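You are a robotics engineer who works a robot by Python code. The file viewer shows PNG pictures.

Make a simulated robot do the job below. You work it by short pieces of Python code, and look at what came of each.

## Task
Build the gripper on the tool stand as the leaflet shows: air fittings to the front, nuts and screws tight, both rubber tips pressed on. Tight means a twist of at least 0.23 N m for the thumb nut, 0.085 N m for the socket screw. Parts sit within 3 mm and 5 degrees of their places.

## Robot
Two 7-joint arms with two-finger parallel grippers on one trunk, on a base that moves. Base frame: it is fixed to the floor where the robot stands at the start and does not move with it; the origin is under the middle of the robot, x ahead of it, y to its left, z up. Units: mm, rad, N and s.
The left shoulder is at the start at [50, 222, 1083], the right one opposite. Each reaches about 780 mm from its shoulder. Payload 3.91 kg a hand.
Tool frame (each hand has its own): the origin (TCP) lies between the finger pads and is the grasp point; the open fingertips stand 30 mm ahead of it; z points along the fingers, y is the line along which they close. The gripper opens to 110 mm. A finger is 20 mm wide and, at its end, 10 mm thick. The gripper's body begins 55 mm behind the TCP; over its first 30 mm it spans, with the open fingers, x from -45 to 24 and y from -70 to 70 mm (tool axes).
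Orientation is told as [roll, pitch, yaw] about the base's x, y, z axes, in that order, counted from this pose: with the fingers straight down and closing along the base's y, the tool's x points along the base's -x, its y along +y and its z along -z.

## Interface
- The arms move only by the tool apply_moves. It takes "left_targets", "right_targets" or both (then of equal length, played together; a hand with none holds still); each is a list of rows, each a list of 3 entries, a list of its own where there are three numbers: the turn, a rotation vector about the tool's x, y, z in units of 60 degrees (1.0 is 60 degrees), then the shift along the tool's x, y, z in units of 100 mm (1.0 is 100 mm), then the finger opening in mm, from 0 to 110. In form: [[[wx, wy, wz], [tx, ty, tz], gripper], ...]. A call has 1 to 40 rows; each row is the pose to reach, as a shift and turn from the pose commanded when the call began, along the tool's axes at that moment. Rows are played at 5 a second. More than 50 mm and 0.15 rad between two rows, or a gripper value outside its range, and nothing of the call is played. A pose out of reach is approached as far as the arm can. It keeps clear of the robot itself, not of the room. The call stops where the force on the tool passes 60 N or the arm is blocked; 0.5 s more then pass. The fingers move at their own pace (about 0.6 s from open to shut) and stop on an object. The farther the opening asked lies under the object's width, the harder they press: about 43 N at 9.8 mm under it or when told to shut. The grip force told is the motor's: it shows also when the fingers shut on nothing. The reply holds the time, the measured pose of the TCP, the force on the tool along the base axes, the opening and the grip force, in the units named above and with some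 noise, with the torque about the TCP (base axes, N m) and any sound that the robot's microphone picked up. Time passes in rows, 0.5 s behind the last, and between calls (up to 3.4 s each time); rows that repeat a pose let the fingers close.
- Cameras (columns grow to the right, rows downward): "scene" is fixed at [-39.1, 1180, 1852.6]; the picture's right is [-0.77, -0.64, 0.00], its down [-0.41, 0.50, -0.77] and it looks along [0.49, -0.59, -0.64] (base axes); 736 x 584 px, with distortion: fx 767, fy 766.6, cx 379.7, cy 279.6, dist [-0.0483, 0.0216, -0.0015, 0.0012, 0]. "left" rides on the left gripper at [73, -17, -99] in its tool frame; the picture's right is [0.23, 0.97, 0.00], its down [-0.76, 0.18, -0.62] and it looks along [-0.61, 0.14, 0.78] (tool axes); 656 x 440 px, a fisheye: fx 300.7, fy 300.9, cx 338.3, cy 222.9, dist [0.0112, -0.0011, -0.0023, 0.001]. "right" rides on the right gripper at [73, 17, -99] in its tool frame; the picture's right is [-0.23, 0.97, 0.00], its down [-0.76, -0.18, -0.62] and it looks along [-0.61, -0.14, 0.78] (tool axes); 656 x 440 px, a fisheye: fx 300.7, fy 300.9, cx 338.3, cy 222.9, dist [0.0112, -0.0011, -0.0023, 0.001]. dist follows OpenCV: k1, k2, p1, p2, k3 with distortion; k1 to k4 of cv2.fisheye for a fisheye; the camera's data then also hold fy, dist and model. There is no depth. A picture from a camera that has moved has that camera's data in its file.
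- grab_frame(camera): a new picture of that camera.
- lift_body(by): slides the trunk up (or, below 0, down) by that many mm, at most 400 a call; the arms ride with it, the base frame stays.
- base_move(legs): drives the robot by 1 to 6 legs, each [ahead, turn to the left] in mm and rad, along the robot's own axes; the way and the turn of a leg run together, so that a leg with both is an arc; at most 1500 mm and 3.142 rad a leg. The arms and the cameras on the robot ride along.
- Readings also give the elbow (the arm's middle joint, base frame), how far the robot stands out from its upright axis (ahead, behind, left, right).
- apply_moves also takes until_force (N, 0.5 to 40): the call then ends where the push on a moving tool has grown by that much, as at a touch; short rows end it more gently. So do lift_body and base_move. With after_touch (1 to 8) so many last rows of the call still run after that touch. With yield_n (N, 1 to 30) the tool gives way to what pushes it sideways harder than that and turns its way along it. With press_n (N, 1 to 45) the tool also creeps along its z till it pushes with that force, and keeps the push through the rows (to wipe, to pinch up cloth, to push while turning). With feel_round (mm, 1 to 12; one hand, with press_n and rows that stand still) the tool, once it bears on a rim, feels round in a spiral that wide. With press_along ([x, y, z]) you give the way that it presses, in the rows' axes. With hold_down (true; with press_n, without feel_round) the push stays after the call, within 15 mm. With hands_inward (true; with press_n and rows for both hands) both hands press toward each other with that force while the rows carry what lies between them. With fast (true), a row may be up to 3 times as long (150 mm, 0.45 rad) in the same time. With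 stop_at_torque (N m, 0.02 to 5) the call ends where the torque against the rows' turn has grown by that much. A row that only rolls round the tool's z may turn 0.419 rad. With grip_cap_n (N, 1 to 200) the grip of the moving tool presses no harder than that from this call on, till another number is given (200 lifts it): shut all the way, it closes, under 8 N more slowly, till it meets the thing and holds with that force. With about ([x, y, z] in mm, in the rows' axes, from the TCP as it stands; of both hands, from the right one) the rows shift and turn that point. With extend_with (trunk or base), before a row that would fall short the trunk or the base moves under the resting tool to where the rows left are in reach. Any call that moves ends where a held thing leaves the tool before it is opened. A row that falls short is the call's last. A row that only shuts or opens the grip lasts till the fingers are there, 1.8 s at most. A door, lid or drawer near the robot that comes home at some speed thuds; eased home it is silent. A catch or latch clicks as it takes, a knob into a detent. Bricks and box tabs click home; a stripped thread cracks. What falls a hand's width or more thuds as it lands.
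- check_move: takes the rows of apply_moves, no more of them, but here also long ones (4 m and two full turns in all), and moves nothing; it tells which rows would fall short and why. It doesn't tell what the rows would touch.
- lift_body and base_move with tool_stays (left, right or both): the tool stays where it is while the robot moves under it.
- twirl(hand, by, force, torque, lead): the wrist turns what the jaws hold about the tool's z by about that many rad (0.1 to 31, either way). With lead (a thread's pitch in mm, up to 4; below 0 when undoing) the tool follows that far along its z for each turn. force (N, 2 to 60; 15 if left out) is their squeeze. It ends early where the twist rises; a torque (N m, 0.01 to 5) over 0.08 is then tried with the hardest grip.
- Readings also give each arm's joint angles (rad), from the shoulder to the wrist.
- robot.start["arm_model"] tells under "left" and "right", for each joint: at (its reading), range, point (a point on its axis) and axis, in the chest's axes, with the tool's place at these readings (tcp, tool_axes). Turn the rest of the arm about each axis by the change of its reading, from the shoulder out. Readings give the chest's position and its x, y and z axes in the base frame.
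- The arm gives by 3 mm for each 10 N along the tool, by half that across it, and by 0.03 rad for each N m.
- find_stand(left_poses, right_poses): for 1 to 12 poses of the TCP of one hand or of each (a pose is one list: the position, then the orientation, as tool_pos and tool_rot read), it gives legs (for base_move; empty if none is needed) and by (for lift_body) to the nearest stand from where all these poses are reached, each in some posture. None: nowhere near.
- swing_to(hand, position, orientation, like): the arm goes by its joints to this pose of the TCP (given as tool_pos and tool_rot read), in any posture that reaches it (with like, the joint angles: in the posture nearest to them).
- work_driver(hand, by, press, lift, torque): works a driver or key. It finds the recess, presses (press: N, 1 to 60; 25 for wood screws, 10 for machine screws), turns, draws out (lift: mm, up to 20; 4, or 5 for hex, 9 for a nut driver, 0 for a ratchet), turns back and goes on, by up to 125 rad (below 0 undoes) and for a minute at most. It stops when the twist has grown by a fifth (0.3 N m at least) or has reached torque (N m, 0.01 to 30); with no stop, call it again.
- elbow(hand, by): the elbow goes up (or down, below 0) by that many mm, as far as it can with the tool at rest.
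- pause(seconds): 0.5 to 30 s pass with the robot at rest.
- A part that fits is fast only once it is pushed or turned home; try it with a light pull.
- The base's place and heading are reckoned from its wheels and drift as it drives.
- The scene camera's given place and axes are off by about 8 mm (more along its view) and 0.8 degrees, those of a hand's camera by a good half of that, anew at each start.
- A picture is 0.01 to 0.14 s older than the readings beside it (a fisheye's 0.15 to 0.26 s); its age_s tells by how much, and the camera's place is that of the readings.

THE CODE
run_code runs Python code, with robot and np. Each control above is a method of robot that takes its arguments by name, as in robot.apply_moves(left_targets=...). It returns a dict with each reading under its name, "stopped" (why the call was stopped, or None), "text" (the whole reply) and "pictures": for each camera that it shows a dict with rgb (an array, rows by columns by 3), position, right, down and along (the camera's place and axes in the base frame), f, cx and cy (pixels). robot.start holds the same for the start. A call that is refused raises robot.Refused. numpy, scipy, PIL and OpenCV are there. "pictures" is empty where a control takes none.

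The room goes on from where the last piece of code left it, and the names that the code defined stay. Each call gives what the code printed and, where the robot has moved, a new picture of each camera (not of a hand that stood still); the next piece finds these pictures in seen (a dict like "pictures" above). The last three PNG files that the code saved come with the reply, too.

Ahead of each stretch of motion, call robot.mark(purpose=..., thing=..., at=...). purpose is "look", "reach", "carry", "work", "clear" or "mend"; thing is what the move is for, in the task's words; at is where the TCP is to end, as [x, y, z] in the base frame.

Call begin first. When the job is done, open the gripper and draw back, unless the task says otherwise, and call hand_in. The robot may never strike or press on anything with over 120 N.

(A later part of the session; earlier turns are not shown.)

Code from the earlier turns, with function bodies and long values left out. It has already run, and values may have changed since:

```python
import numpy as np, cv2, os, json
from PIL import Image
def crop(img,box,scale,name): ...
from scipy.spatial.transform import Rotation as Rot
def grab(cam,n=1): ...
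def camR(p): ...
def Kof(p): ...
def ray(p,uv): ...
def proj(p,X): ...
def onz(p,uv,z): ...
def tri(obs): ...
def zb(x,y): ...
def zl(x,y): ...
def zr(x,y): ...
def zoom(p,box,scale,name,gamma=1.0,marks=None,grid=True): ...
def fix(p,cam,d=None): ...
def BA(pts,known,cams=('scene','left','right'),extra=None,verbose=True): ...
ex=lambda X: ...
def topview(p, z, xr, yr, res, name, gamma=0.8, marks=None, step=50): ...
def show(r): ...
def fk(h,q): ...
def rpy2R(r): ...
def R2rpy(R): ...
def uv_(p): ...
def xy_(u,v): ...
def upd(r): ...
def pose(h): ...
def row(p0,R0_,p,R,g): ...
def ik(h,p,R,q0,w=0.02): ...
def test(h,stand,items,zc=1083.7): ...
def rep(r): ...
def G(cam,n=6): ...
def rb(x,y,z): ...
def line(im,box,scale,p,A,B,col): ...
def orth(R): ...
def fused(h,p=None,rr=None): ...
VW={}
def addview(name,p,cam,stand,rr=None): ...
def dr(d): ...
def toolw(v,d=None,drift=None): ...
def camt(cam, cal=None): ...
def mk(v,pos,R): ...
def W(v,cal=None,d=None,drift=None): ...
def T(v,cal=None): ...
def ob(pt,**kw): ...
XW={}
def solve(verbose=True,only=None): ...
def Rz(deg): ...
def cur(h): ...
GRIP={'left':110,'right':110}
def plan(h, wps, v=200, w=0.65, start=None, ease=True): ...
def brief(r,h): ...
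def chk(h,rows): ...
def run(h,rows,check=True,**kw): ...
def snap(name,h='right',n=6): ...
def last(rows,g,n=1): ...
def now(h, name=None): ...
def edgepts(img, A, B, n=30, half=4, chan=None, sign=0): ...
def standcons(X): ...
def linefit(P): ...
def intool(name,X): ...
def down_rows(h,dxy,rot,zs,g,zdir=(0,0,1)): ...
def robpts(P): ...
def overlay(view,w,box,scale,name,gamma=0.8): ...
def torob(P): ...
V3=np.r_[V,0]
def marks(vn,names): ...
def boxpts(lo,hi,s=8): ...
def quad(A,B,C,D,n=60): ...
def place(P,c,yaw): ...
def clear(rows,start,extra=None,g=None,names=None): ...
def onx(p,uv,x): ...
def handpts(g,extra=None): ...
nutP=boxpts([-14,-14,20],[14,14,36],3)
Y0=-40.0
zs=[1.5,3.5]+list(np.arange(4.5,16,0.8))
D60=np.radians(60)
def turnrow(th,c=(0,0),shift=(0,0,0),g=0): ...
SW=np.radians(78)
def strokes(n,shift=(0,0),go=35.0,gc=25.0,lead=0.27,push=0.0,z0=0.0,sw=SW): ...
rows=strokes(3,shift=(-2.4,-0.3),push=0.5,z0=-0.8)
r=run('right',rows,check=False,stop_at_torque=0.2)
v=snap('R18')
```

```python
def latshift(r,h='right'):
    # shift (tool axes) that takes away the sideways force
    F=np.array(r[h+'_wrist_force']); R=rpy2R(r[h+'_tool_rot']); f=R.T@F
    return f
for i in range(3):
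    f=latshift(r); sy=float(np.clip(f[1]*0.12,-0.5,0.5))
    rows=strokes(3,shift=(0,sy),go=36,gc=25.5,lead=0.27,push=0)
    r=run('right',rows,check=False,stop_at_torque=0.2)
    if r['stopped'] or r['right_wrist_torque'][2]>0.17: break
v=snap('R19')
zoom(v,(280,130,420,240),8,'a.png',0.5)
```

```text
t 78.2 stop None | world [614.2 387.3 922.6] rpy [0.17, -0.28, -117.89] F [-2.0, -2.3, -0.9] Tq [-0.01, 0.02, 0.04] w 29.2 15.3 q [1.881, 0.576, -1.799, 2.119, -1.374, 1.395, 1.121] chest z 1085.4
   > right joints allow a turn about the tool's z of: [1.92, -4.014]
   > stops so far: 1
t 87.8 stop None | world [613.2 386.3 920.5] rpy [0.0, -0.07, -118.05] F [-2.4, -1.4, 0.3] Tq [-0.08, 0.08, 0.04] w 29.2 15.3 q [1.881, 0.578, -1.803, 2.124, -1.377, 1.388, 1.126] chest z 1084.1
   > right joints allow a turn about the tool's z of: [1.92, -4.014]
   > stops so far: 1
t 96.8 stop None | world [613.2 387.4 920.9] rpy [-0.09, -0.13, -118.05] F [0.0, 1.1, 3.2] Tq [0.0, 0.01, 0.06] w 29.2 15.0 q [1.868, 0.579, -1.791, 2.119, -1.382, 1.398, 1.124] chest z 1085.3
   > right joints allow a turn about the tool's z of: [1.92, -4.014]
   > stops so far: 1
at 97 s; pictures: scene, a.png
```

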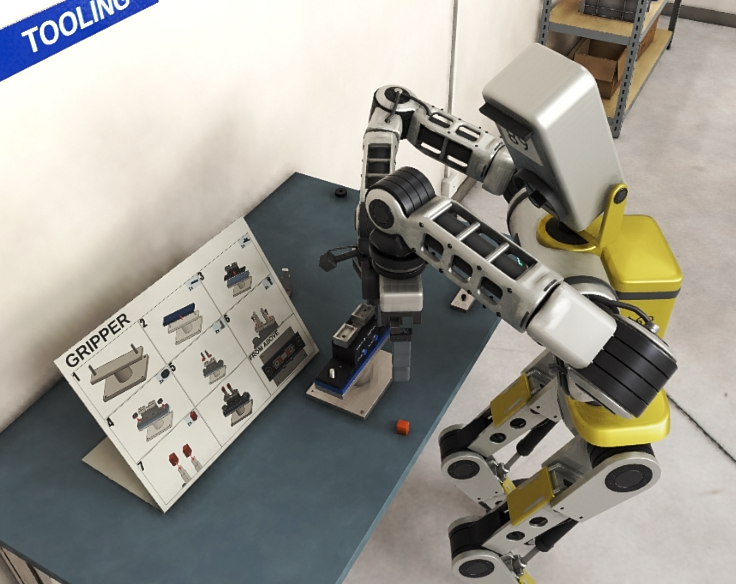

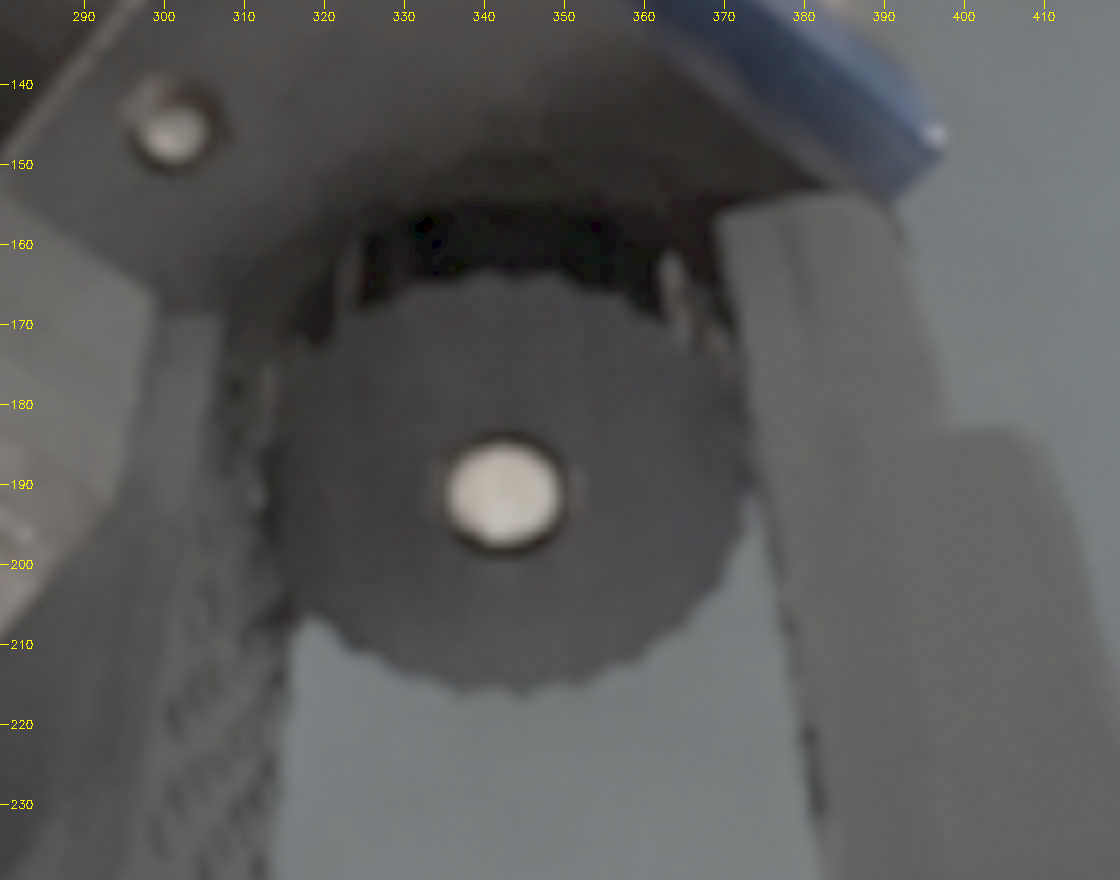

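```python
for i in range(3):
    f=latshift(r); sy=float(np.clip(f[1]*0.12,-0.5,0.5))
    rows=strokes(3,shift=(0,sy),go=36,gc=25.5,lead=0.2,push=0)
    r=run('right',rows,check=False,stop_at_torque=0.2)
    if r['stopped'] or r['right_wrist_torque'][2]>0.15: break
v=snap('R20')
zoom(v,(280,130,420,240),8,'a.png',0.5)
```

```text
t 106.6 stop None | world [614.1 387.9 919.7] rpy [0.1, 0.08, -118.06] F [3.0, 1.3, -1.0] Tq [0.08, -0.01, 0.02] w 29.0 14.2 q [1.854, 0.579, -1.785, 2.124, -1.4, 1.401, 1.134] chest z 1087.2
   > right joints allow a turn about the tool's z of: [1.92, -4.014]
   > stops so far: 1
t 116.2 stop None | world [613.9 388.3 919.7] rpy [0.19, -0.14, -117.69] F [-0.1, 0.6, 0.5] Tq [0.03, 0.02, 0.09] w 28.9 13.3 q [1.861, 0.576, -1.789, 2.121, -1.391, 1.4, 1.124] chest z 1084.6
   > right joints allow a turn about the tool's z of: [1.92, -4.014]
   > stops so far: 1
t 127.3 stop None | world [613.7 387.7 918.9] rpy [-0.03, -0.11, -117.6] F [-0.3, -0.2, 0.3] Tq [0.02, 0.02, 0.11] w 29.3 17.3 q [1.852, 0.581, -1.782, 2.124, -1.395, 1.403, 1.124] chest z 1085.0
   > right joints allow a turn about the tool's z of: [1.92, -4.014]
   > stops so far: 1
at 127 s; pictures: scene, a.png
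```

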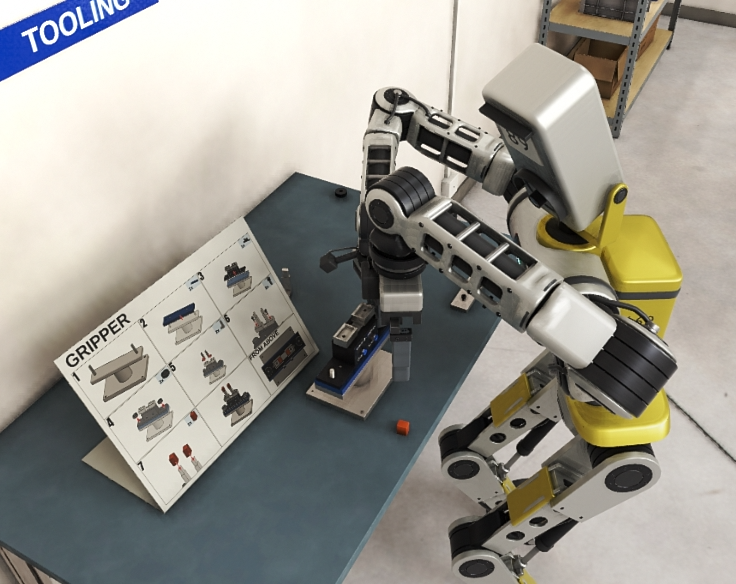

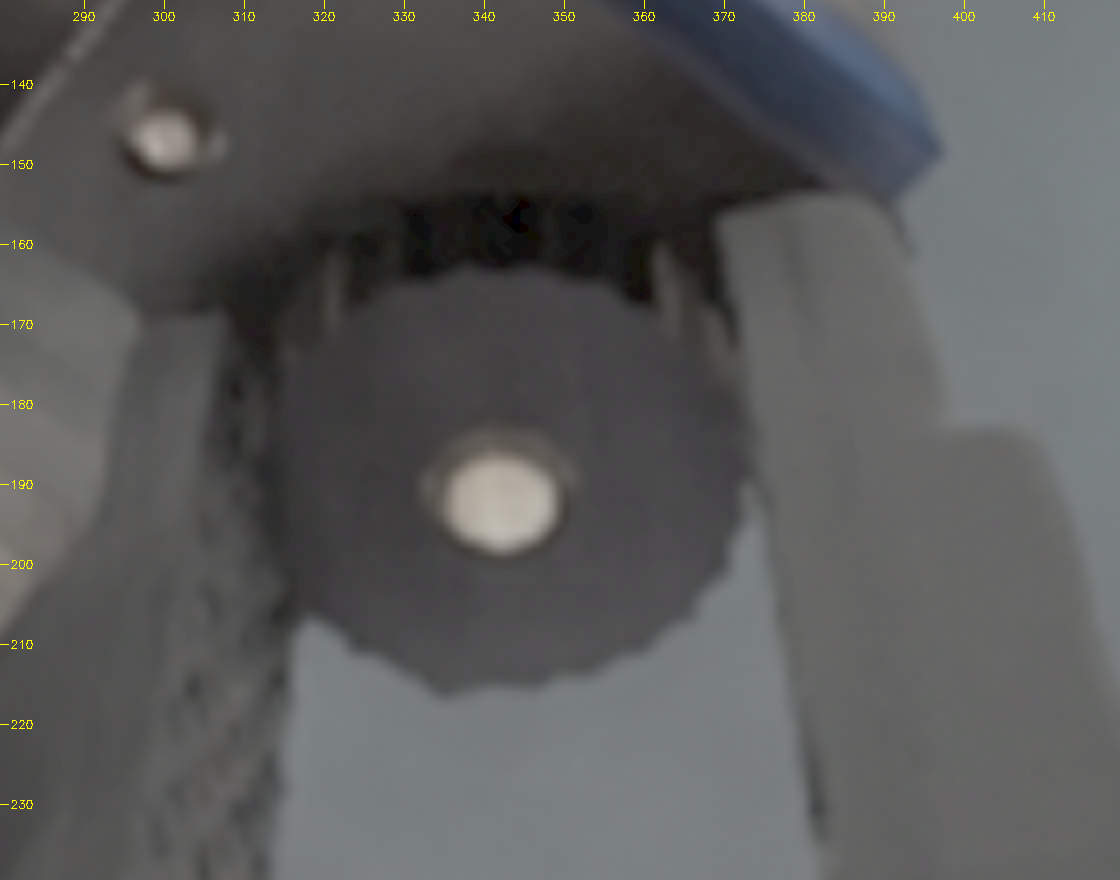

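```python
def regrip_back(sw=SW,go=36,gc=0):
    return [turnrow(0,g=go)]+[turnrow(-sw*f,g=go) for f in(0.28,0.58,0.86,1,1)]+[turnrow(-sw,g=gc)]*2
r=run('right',regrip_back(),check=False)
rows=[turnrow(0.04*k) for k in range(1,34)]
r=run('right',rows,check=False,stop_at_torque=0.3)
v=snap('R21')
zoom(v,(280,130,420,240),8,'a.png',0.5)
```

```text
t 129.7 stop None | world [613.  387.5 918.7] rpy [0.18, -0.18, -39.85] F [2.3, 1.7, 0.2] Tq [-0.01, -0.05, 0.01] w 27.8 43.0 q [1.799, 0.59, -1.721, 2.126, -1.426, 1.454, -0.223] chest z 1084.9
   > left_mean force: [0.34, 0.13, 0.09]
   > right_mean force: [0.41, 1.04, -0.1]
   > right joints allow a turn about the tool's z of: [3.665, -2.793]
   > stops so far: 1
t 131.1 stop stopped in row 5 (right hand): the torque grew by the amount asked; the commanded pose is now the measured one | world [612.8 387.9 918.6] rpy [0.0, 0.0, -48.04] F [-0.9, -0.1, -0.3] Tq [0.01, -0.02, -0.16] w 26.9 42.8 q [1.799, 0.588, -1.723, 2.121, -1.421, 1.452, -0.084] chest z 1084.9
   > right joints allow a turn about the tool's z of: [3.142, -2.793]
   > stops so far: 1
   > stopped in row 5 (right hand): the torque grew by the amount asked; the commanded pose is now the measured one
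at 131 s; pictures: scene, right, a.png
```

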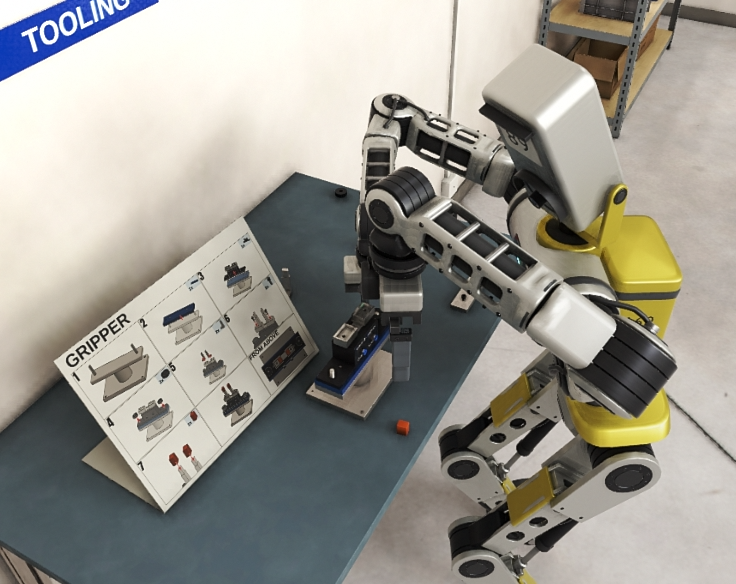

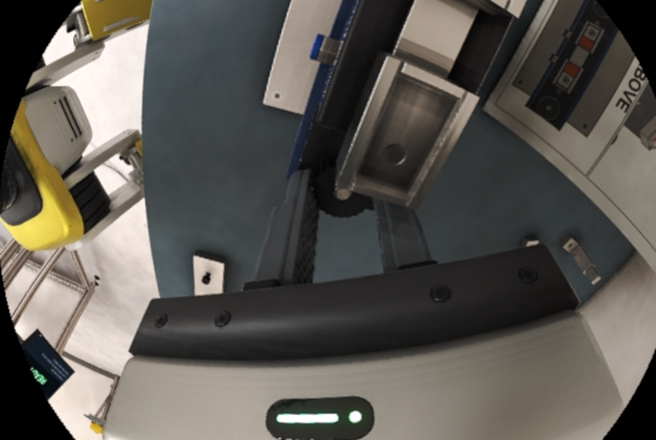

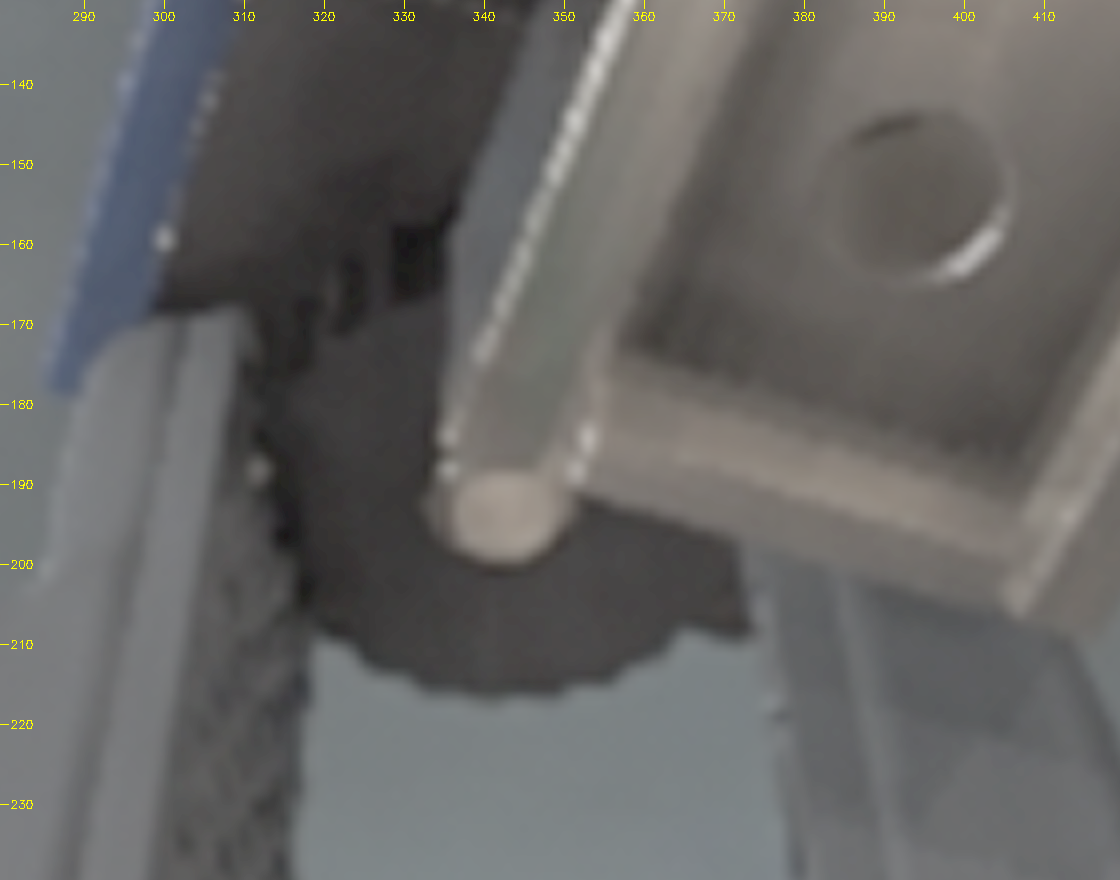

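```python
rows=[turnrow(0.012),turnrow(0.024),turnrow(0.024),turnrow(0.024)]
r=run('right',rows,check=False)
print(r['text'])
```

```text
t 132.0 stop None | world [612.9 387.7 918.6] rpy [0.03, -0.04, -48.51] F [0.3, -0.2, 0.3] Tq [0.04, 0.01, 0.22] w 26.9 42.9 q [1.799, 0.588, -1.723, 2.121, -1.421, 1.454, -0.077] chest z 1084.9
   > left_mean force: [0.11, 0.0, 0.22]
   > right_mean force: [0.48, -0.1, 0.28]
   > right joints allow a turn about the tool's z of: [3.142, -2.967]
   > stops so far: 1
clock: 132.0
left_tool_pos: [375.3, 620.7, 1188.3]
left_tool_rot: [-0.001, 0.0, 0.71]
left_wrist_force: [0.3, 0.1, -0.1]
left_mean force: [0.11, 0.0, 0.22]
left_wrist_torque: [0.01, 0.0, 0.02]
left_gripper_width: 110.1
left_finger_force: 0.0
left_joint angles: [-0.197, 2.344, 0.833, 1.785, -0.688, 1.806, -2.4]
left_elbow: [97.1, 619.3, 1294.4]
right_tool_pos: [607.6, 381.3, 918.2]
right_tool_rot: [0.001, 0.0, -0.848]
right_wrist_force: [0.3, -0.2, 0.3]
right_mean force: [0.48, -0.1, 0.28]
right_wrist_torque: [0.04, 0.01, 0.22]
right_gripper_width: 26.9
right_finger_force: 42.9
right_joint angles: [1.799, 0.588, -1.723, 2.121, -1.421, 1.454, -0.077]
right_elbow: [766.9, 140.2, 1141.3]
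right joints allow a turn about the tool's z of: [3.142, -2.967]
trunk travel left (down, up): [-326.0, 156.0]
robot x, y, heading: [296.9, 226.5, 0.714]
stands out: [396.0, 293.0, 500.0, 432.0]
chest position: [293.2, 227.0, 1084.9]
chest axes: [[0.7586, 0.6515, 0.0], [-0.6515, 0.7586, 0.0], [0.0, 0.0, 1.0]]
stops so far: 1
at 132 s; pictures: scene
```

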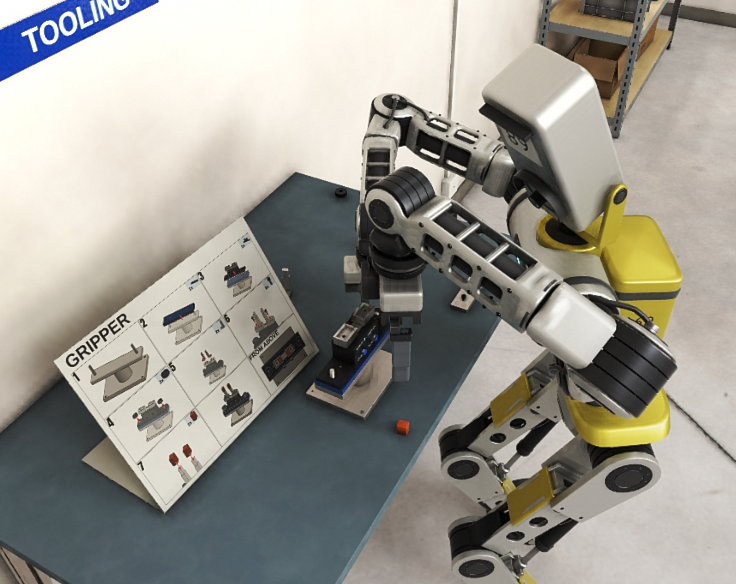

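```python
rows=[turnrow(0.01)]*3
r=run('right',rows,check=False)
```

```text
t 132.7 stop None | world [612.9 387.7 918.6] rpy [-0.0, -0.01, -49.16] F [-0.4, -1.3, -0.2] Tq [0.01, -0.01, 0.24] w 26.9 42.8 q [1.799, 0.588, -1.723, 2.121, -1.421, 1.454, -0.065] chest z 1084.9
   > left_mean force: [0.08, -0.46, 0.39]
   > right_mean force: [0.3, 0.32, 0.48]
   > right joints allow a turn about the tool's z of: [3.491, -2.967]
   > stops so far: 1
at 133 s; pictures: scene
```

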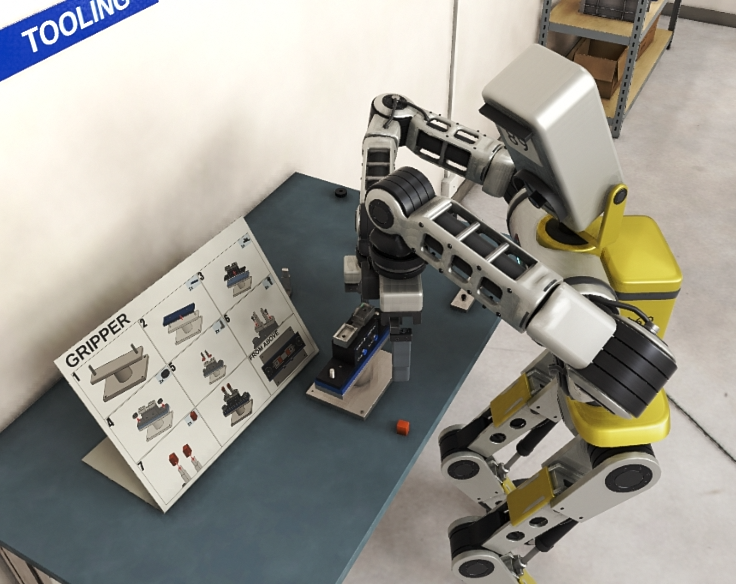

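```python
va=snap('R22',n=10)
rows=[turnrow(0.02*k) for k in range(1,7)]
r=run('right',rows,check=False)
vb=snap('R23',n=10)
A=zoom(va,(305,150,385,225),9,None,0.45);B=zoom(vb,(305,150,385,225),9,None,0.45)
Image.fromarray(np.hstack([A,B])).save('a.png')
```

```text
t 134.2 stop None | world [612.6 387.9 918.7] rpy [-0.04, -0.1, -55.63] F [0.1, 0.1, 0.7] Tq [0.02, -0.04, 0.31] w 26.9 42.8 q [1.801, 0.586, -1.724, 2.121, -1.419, 1.452, 0.049] chest z 1084.9
   > right joints allow a turn about the tool's z of: [2.967, -2.967]
   > stops so far: 1
at 134 s; pictures: scene, right, a.png
```

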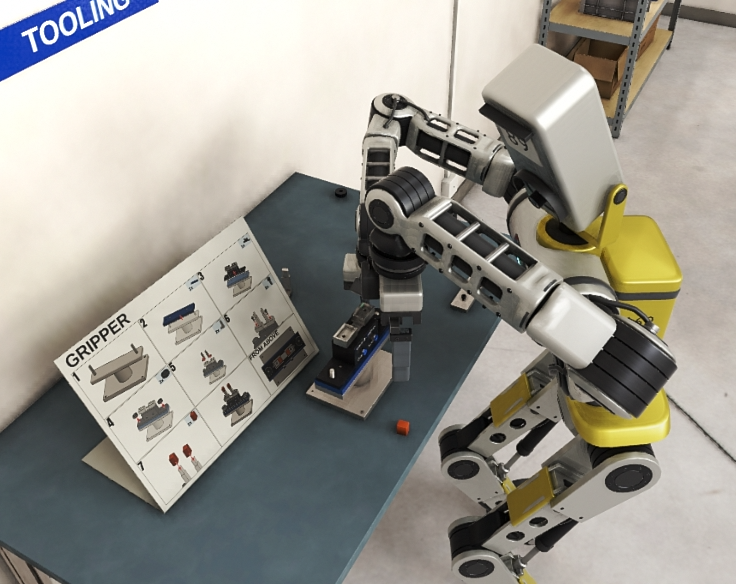

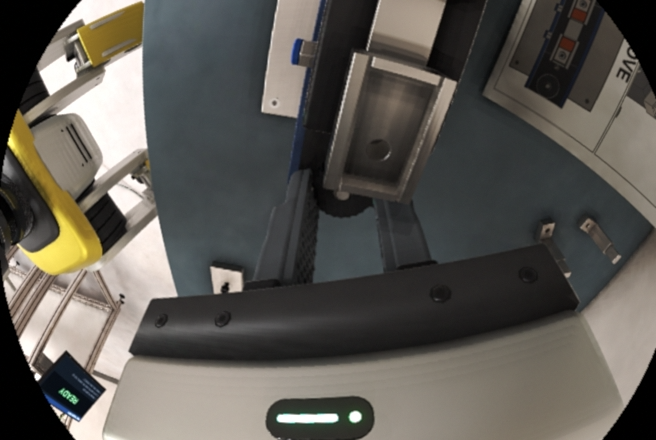

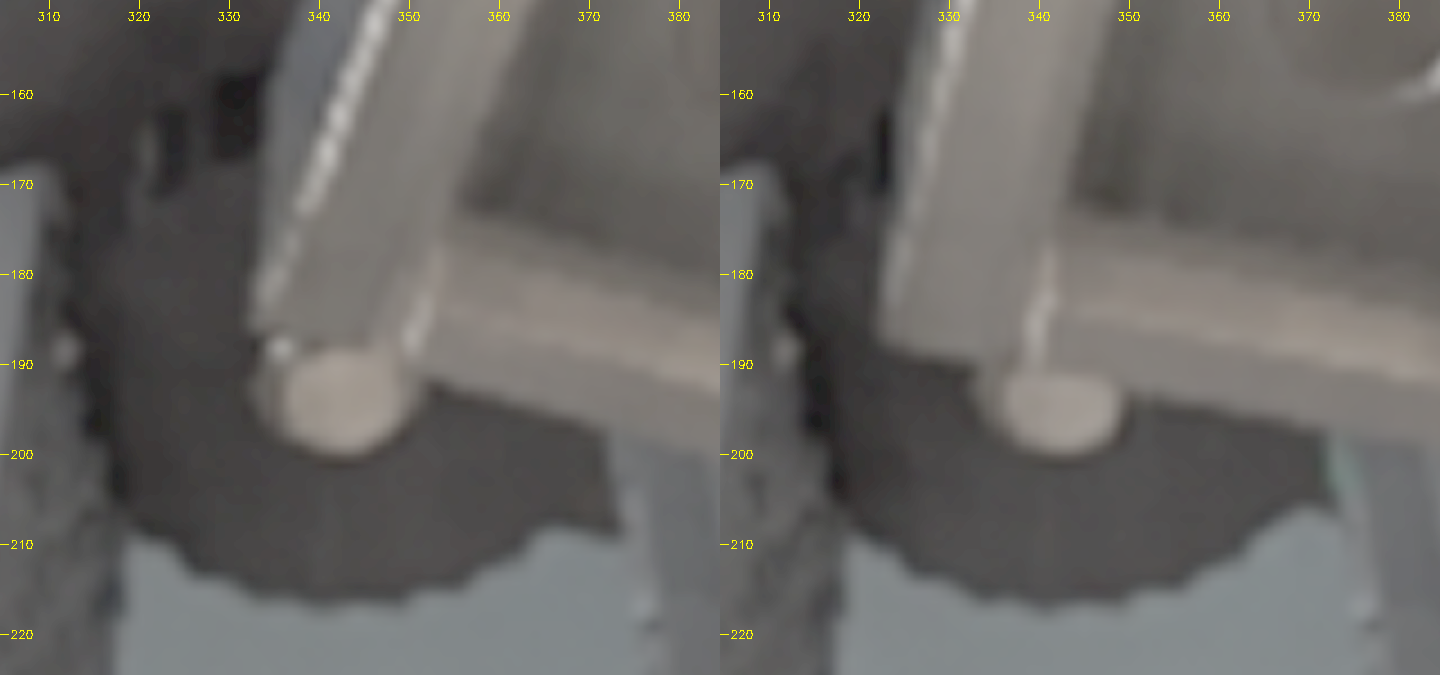

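```python
rows=[turnrow(0.022*k) for k in range(1,5)]
r=run('right',rows,check=False)
```

```text
t 135.3 stop None | world [612.6 388.  918.7] rpy [0.05, 0.01, -60.62] F [0.9, -0.1, -0.3] Tq [-0.01, 0.01, 0.38] w 26.9 42.5 q [1.803, 0.586, -1.726, 2.121, -1.419, 1.449, 0.136] chest z 1084.9
   > right joints allow a turn about the tool's z of: [3.316, -3.142]
   > stops so far: 1
at 135 s; pictures: scene, right
```

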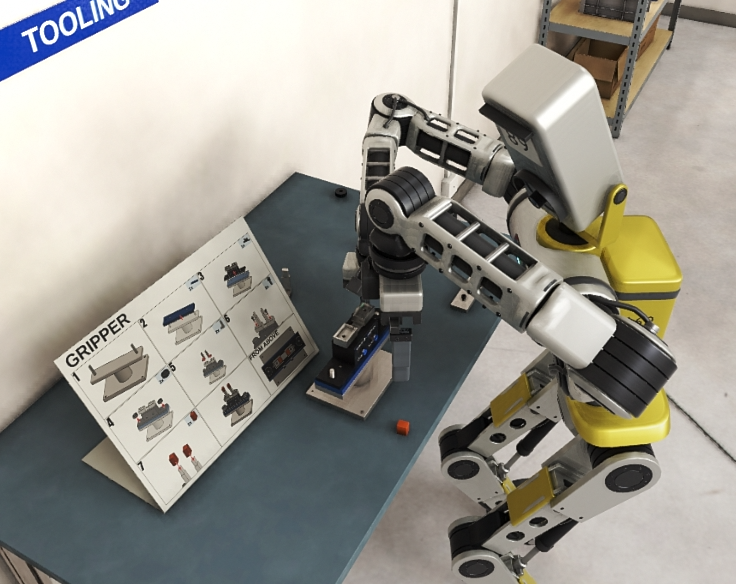

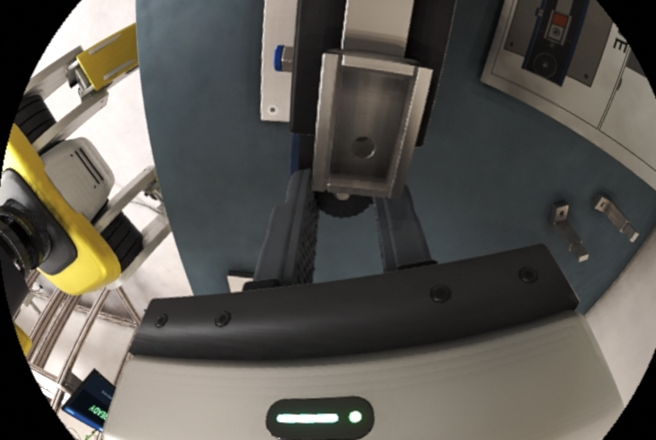

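```python
v=snap('R24')
robot.mark(purpose='clear',thing='thumb nut',at=[620,375,960])
r=run('right',[[[0,0,0],[0,0,0],46]]+[[[0,0,0],[x/100,0,-z/100],46] for x,z in((0,10),(-3,28),(-12,45))],check=False)
p,R=cur('right'); n=XW['nutfar'].copy(); n[2]=831
rows=plan('right',[([720,320,990],Rz(-62),48),([905,200,965],Rz(-66),50),(n+[-8,12,62],Rz(-70),50),(n+[0,0,24],Rz(-70),50)],v=210,start=(p,R))
clear(rows,(p,R))
robot.mark(purpose='reach',thing='thumb nut',at=n.tolist())
r=run('right',rows)
v=snap('R25')
m=marks('R25',['nutfar','backcorner'])
zoom(v,(290,110,420,220),9,'a.png',0.55,m)
```

```text
t 136.8 stop None | world [618.1 378.1 964.8] rpy [-0.04, -0.01, -61.21] F [0.4, 0.4, -0.7] Tq [0.01, 0.0, 0.02] w 45.7 0.1 q [1.881, 0.632, -1.648, 2.124, -1.3, 1.532, 0.113] chest z 1084.9
   > right joints allow a turn about the tool's z of: [3.491, -3.142]
   > stops so far: 1
clearance 16 {'leaflet': (110, 5), 'key': (48, 6), 'f1': (118, 5), 'f2': (169, 6), 'stand': (42, 0), 'body': (36, 0)}
t 140.4 stop None | world [1016.9   29.8  855.8] rpy [0.24, -0.04, -70.12] F [0.4, -0.2, 0.1] Tq [0.0, 0.0, -0.02] w 49.3 0.1 q [1.581, 1.293, -1.752, 0.948, -1.468, 1.429, -1.56] chest z 1086.3
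   > right joints allow a turn about the tool's z of: [4.538, -1.396]
   > stops so far: 1
R25 {'nutfar': [341.4, 164.7], 'backcorner': [551.3, 201.8]}
at 140 s; pictures: scene, right, a.png
```

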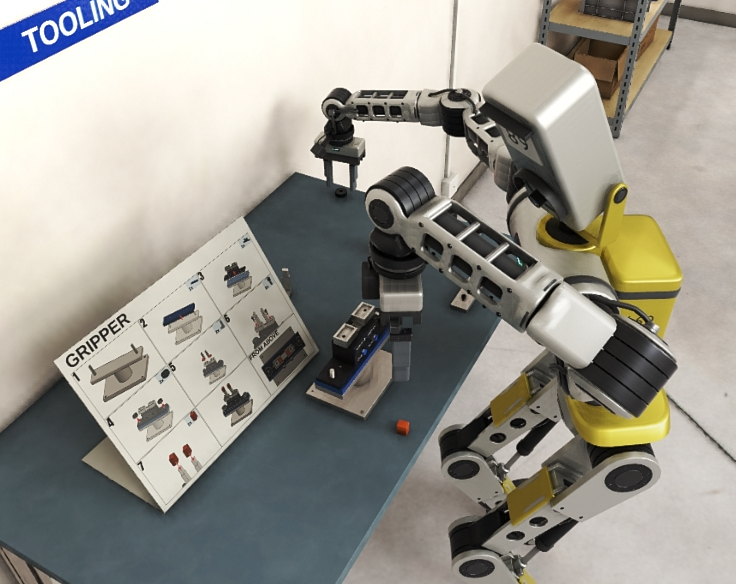

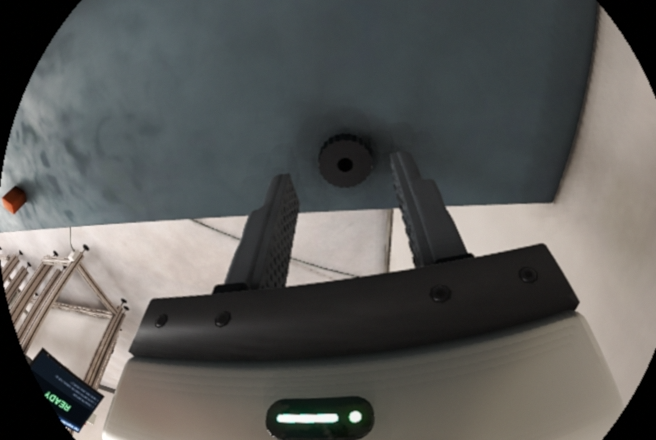

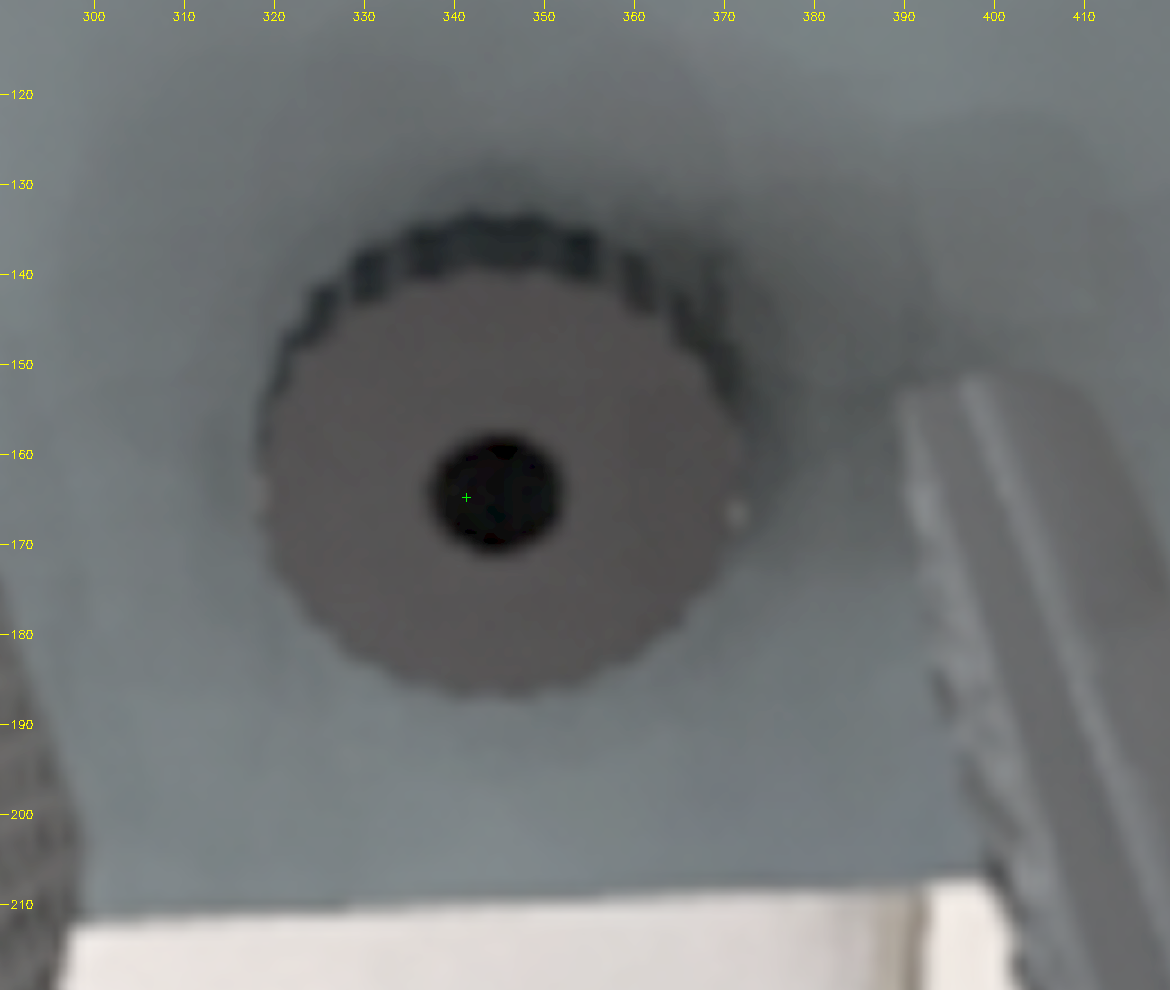

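```python
p,R=toolw(VW['R25']); c=onz(T('R25'),(344.7,164.4),p[2]-812.2); print(p,c)
rows=down_rows('right',(c[0]-0.5,c[1]),(0,0,0),[8,17,22,c[2]-19.5],46)
rows+=last(rows,46)+last(rows,0)
r=run('right',rows)
v=snap('R26')
zoom(v,(280,130,430,250),8,'a.png',0.5)
```

```text
[1017.4   30.4  855.5] [ 1.6  1.6 43.3]
t 142.0 stop None | world [1018.9   31.3  831.4] rpy [0.21, -0.04, -70.1] F [-0.7, 0.0, 0.1] Tq [0.02, 0.05, -0.04] w 29.0 42.8 q [1.513, 1.264, -1.758, 0.904, -1.433, 1.367, -1.581] chest z 1086.3
   > left_mean force: [-0.02, 0.09, 0.4]
   > right_mean force: [-0.18, -0.07, 0.22]
   > right joints allow a turn about the tool's z of: [4.538, -1.396]
   > stops so far: 1
at 142 s; pictures: scene, right, a.png
```

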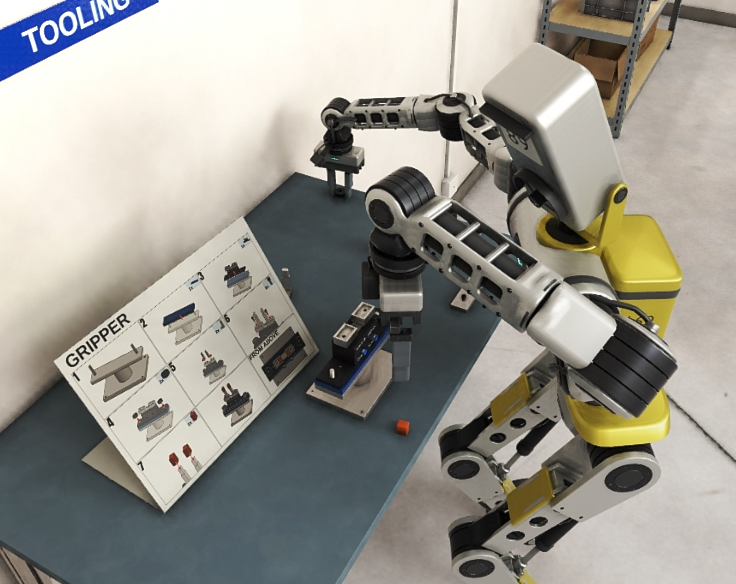

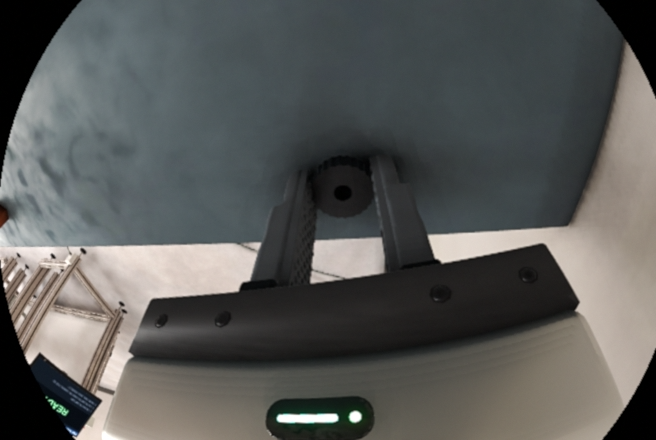

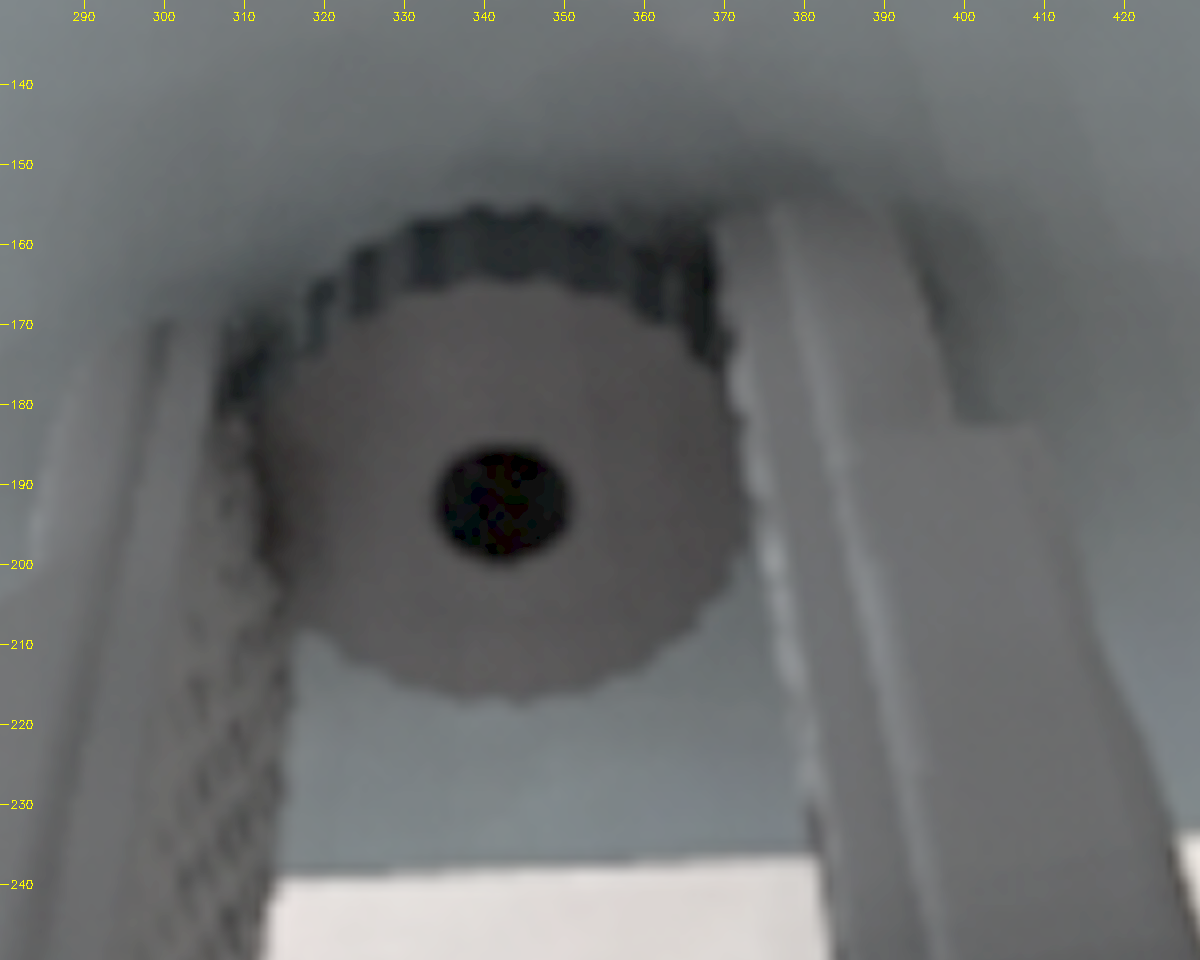

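```python
p,R=toolw(VW['R26']); t=T('R26'); zn=p[2]-812.2; NUT=onz(t,(342.5,192.3),zn); print(p,NUT)
tg=XW['studLtop']-Rz(Y0)@np.array([NUT[0],NUT[1],0]); tg[2]=899.3+zn+15.2+5
rows=plan('right',[(p+[-10,12,70],Rz(-70),0),([890,215,980],Rz(-66),0),([680,440,1010],Rz(-58),0),(tg+8*V3+[0,0,55],Rz(-48),0),(tg+2*V3+[0,0,12],Rz(Y0-1),0),(tg,Rz(Y0),0)],v=210,start=(p,R))
clear(rows,(p,R),nutP,29); print(chk('right',rows))
```

```text
[1018.8   31.1  831.1] [-0.2 -0.1 18.9]
clearance 24 {'leaflet': (67, 14), 'key': (70, 9), 'f1': (116, 11), 'f2': (164, 11), 'stand': (4, 23), 'body': (4, 23)}
every row is in reach
at 142 s; pictures: scene
```

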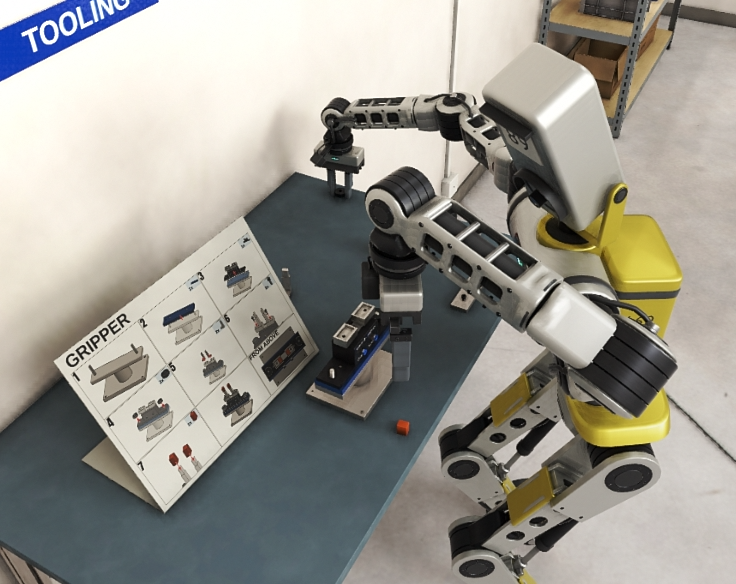

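```python
robot.mark(purpose='carry',thing='thumb nut',at=(tg-[0,0,14]).tolist())
r=run('right',rows,check=False)
v=snap('R27')
m=marks('R27',['studLtop','bolt2','bolt4','hL','hR','pinL','leafcorner'])
zoom(v,(230,80,470,290),5.5,'a.png',0.55,m+[proj(W('R27'),np.r_[XW['studLtop'][:2],883]+4*np.array([np.cos(a),np.sin(a),0])) for a in np.arange(0,6.2,0.785)])
```

```text
t 147.2 stop None | world [584.2 547.4 939.6] rpy [-0.04, -0.04, -39.95] F [-1.2, -0.2, -0.3] Tq [0.02, -0.03, -0.03] w 29.0 43.1 q [1.775, 0.07, -1.676, 1.449, -1.356, 1.51, -0.372] chest z 1084.5
   > right joints allow a turn about the tool's z of: [3.491, -2.618]
   > stops so far: 1
R27 {'studLtop': [338.0, 173.9], 'bolt2': [275.4, 103.0], 'bolt4': [388.0, 154.6], 'hL': [299.9, 285.3], 'hR': [260.6, 344.3], 'pinL': [319.7, 198.9], 'leafcorner': [374.5, 245.0]}
at 147 s; pictures: scene, right, a.png
```

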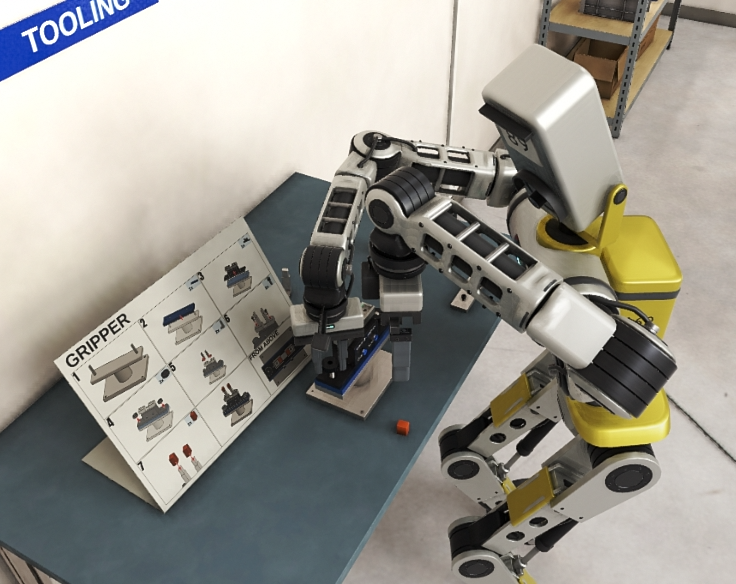

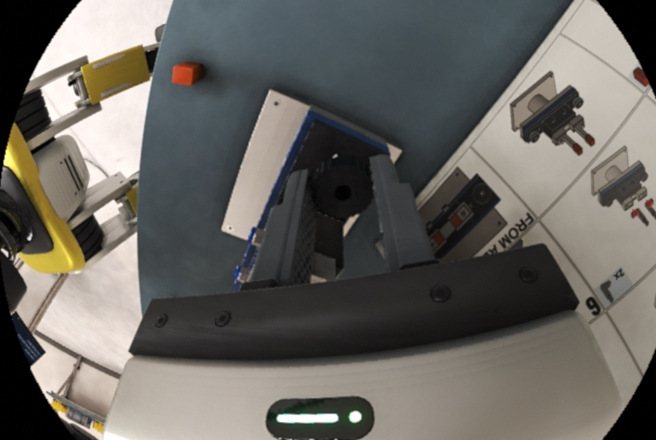

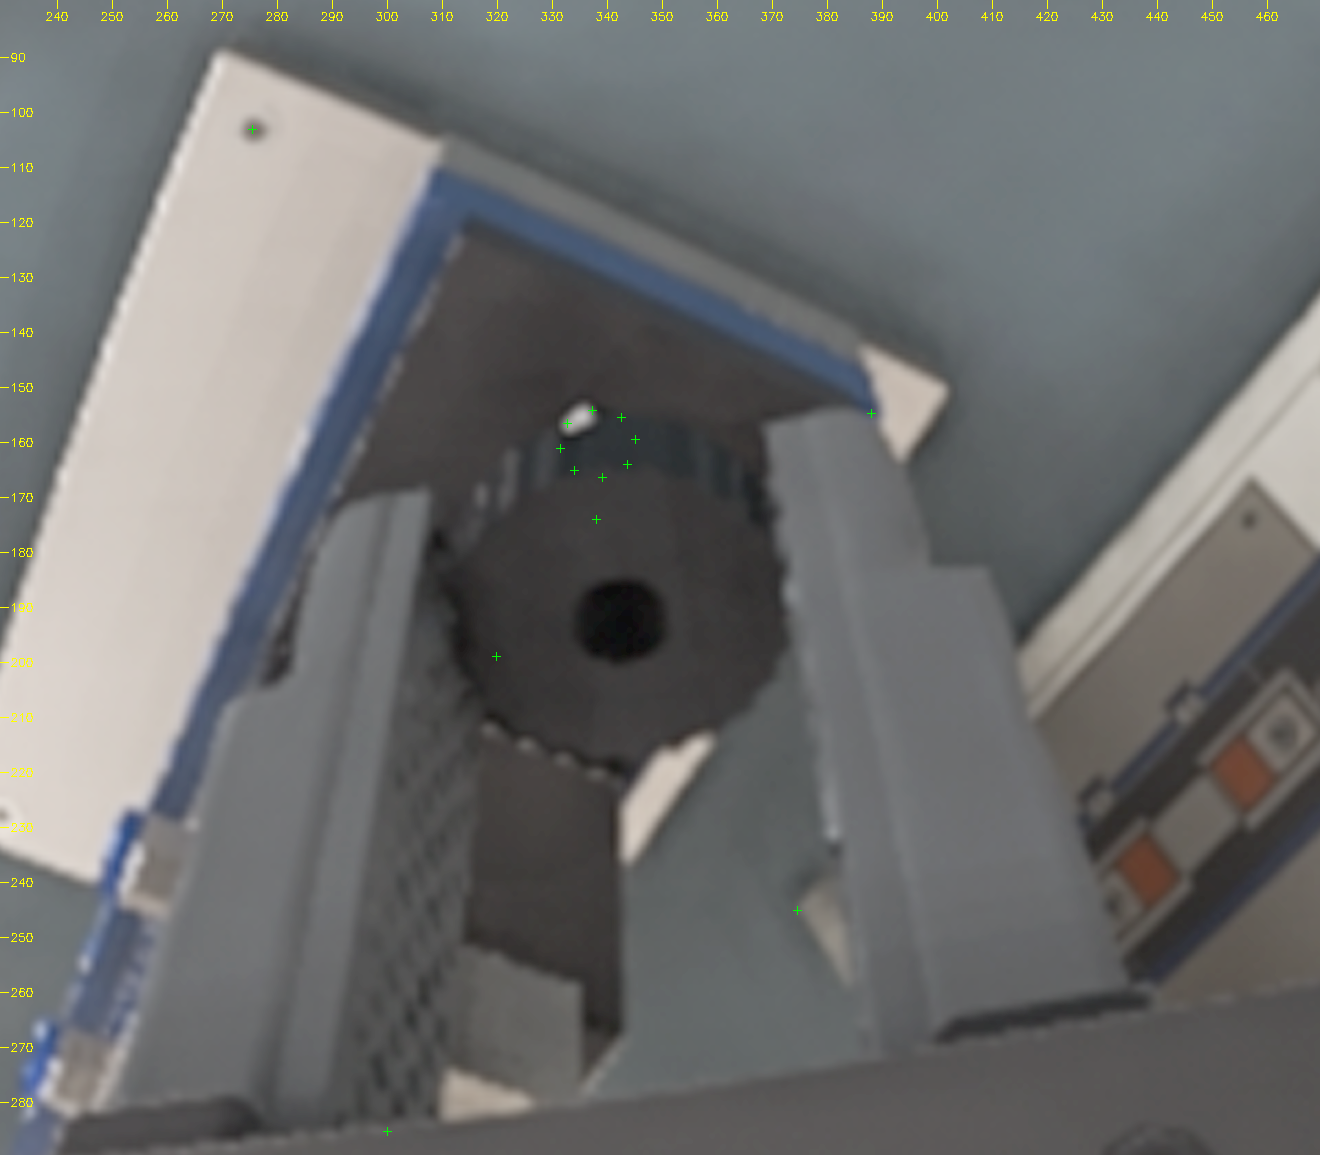

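```python
ob('bolt2',R27=(275.7,103.3));ob('bolt1',R27=(230,228));ob('leafcorner',R27=(374.8,244.5))
solve(only=['studLtop'])
c=intool('R27',XW['studLtop']); print(c,NUT)
zs=[1,3,5]+list(np.arange(6,18.5,0.9))
rows=down_rows('right',(c[0]-NUT[0],c[1]-NUT[1]),(0,0,0),zs,0)
r=run('right',rows,until_force=4)
v=snap('R28')
zoom(v,(280,130,420,240),8,'a.png',0.5)
```

```text
cost 87.3 330
scene [-0.47, 0.23, 0.53] [ 1.6 -0.8 -0.9] 
left [0.03, 0.17, -0.03] [-1.3 -1.5  5. ] [ 71.  -17.8 -93.7]
right [0.11, 0.2, -0.64] [-2.3  0.2 -1.7] [  74.6   14.9 -100.1]
drift {1: [2.7437, 2.9338, 0.0014], 2: [5.4519, 5.8355, 0.0004]}
studLtop [583.7 544.8 899.2] {}
jR1 [588.7 451.4 945.4] {'R12': [1.1, 0.4]}
tool [('L0', [0.9, -0.1]), ('L0', [0.1, -0.3]), ('L0', [-0.9, 0.2]), ('R1', [0.1, -1.2]), ('R1', [0.9, 1.6]), ('R1', [-0.7, -0.8]), ('R1', [-0.8, 0.5]), ('R2', [0.5, -0.5]), ('R2', [1.1, 1.6]), ('R2', [-1.0, -0.3]), ('R2', [-0.3, 1.6])]
[-1.6 -2.5 40.2] [-0.2 -0.1 18.9]
t 150.6 stop stopped in row 14 (right hand): the force on the tool changed by as much as was asked; the commanded pose now lies on the row's line, as far along as the tool got | world [584.2 544.3 922.9] rpy [0.15, -0.01, -40.09] F [0.9, 1.3, -4.0] Tq [0.15, -0.04, -0.04] w 29.0 42.5 q [1.752, 0.08, -1.695, 1.477, -1.382, 1.48, -0.356] chest z 1084.5
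   > right joints allow a turn about the tool's z of: [3.84, -2.618]
   > stops so far: 1
   > stopped in row 14 (right hand): the force on the tool changed by as much as was asked; the commanded pose now lies on the row's line, as far along as the tool got
at 151 s; pictures: scene, right, a.png
```

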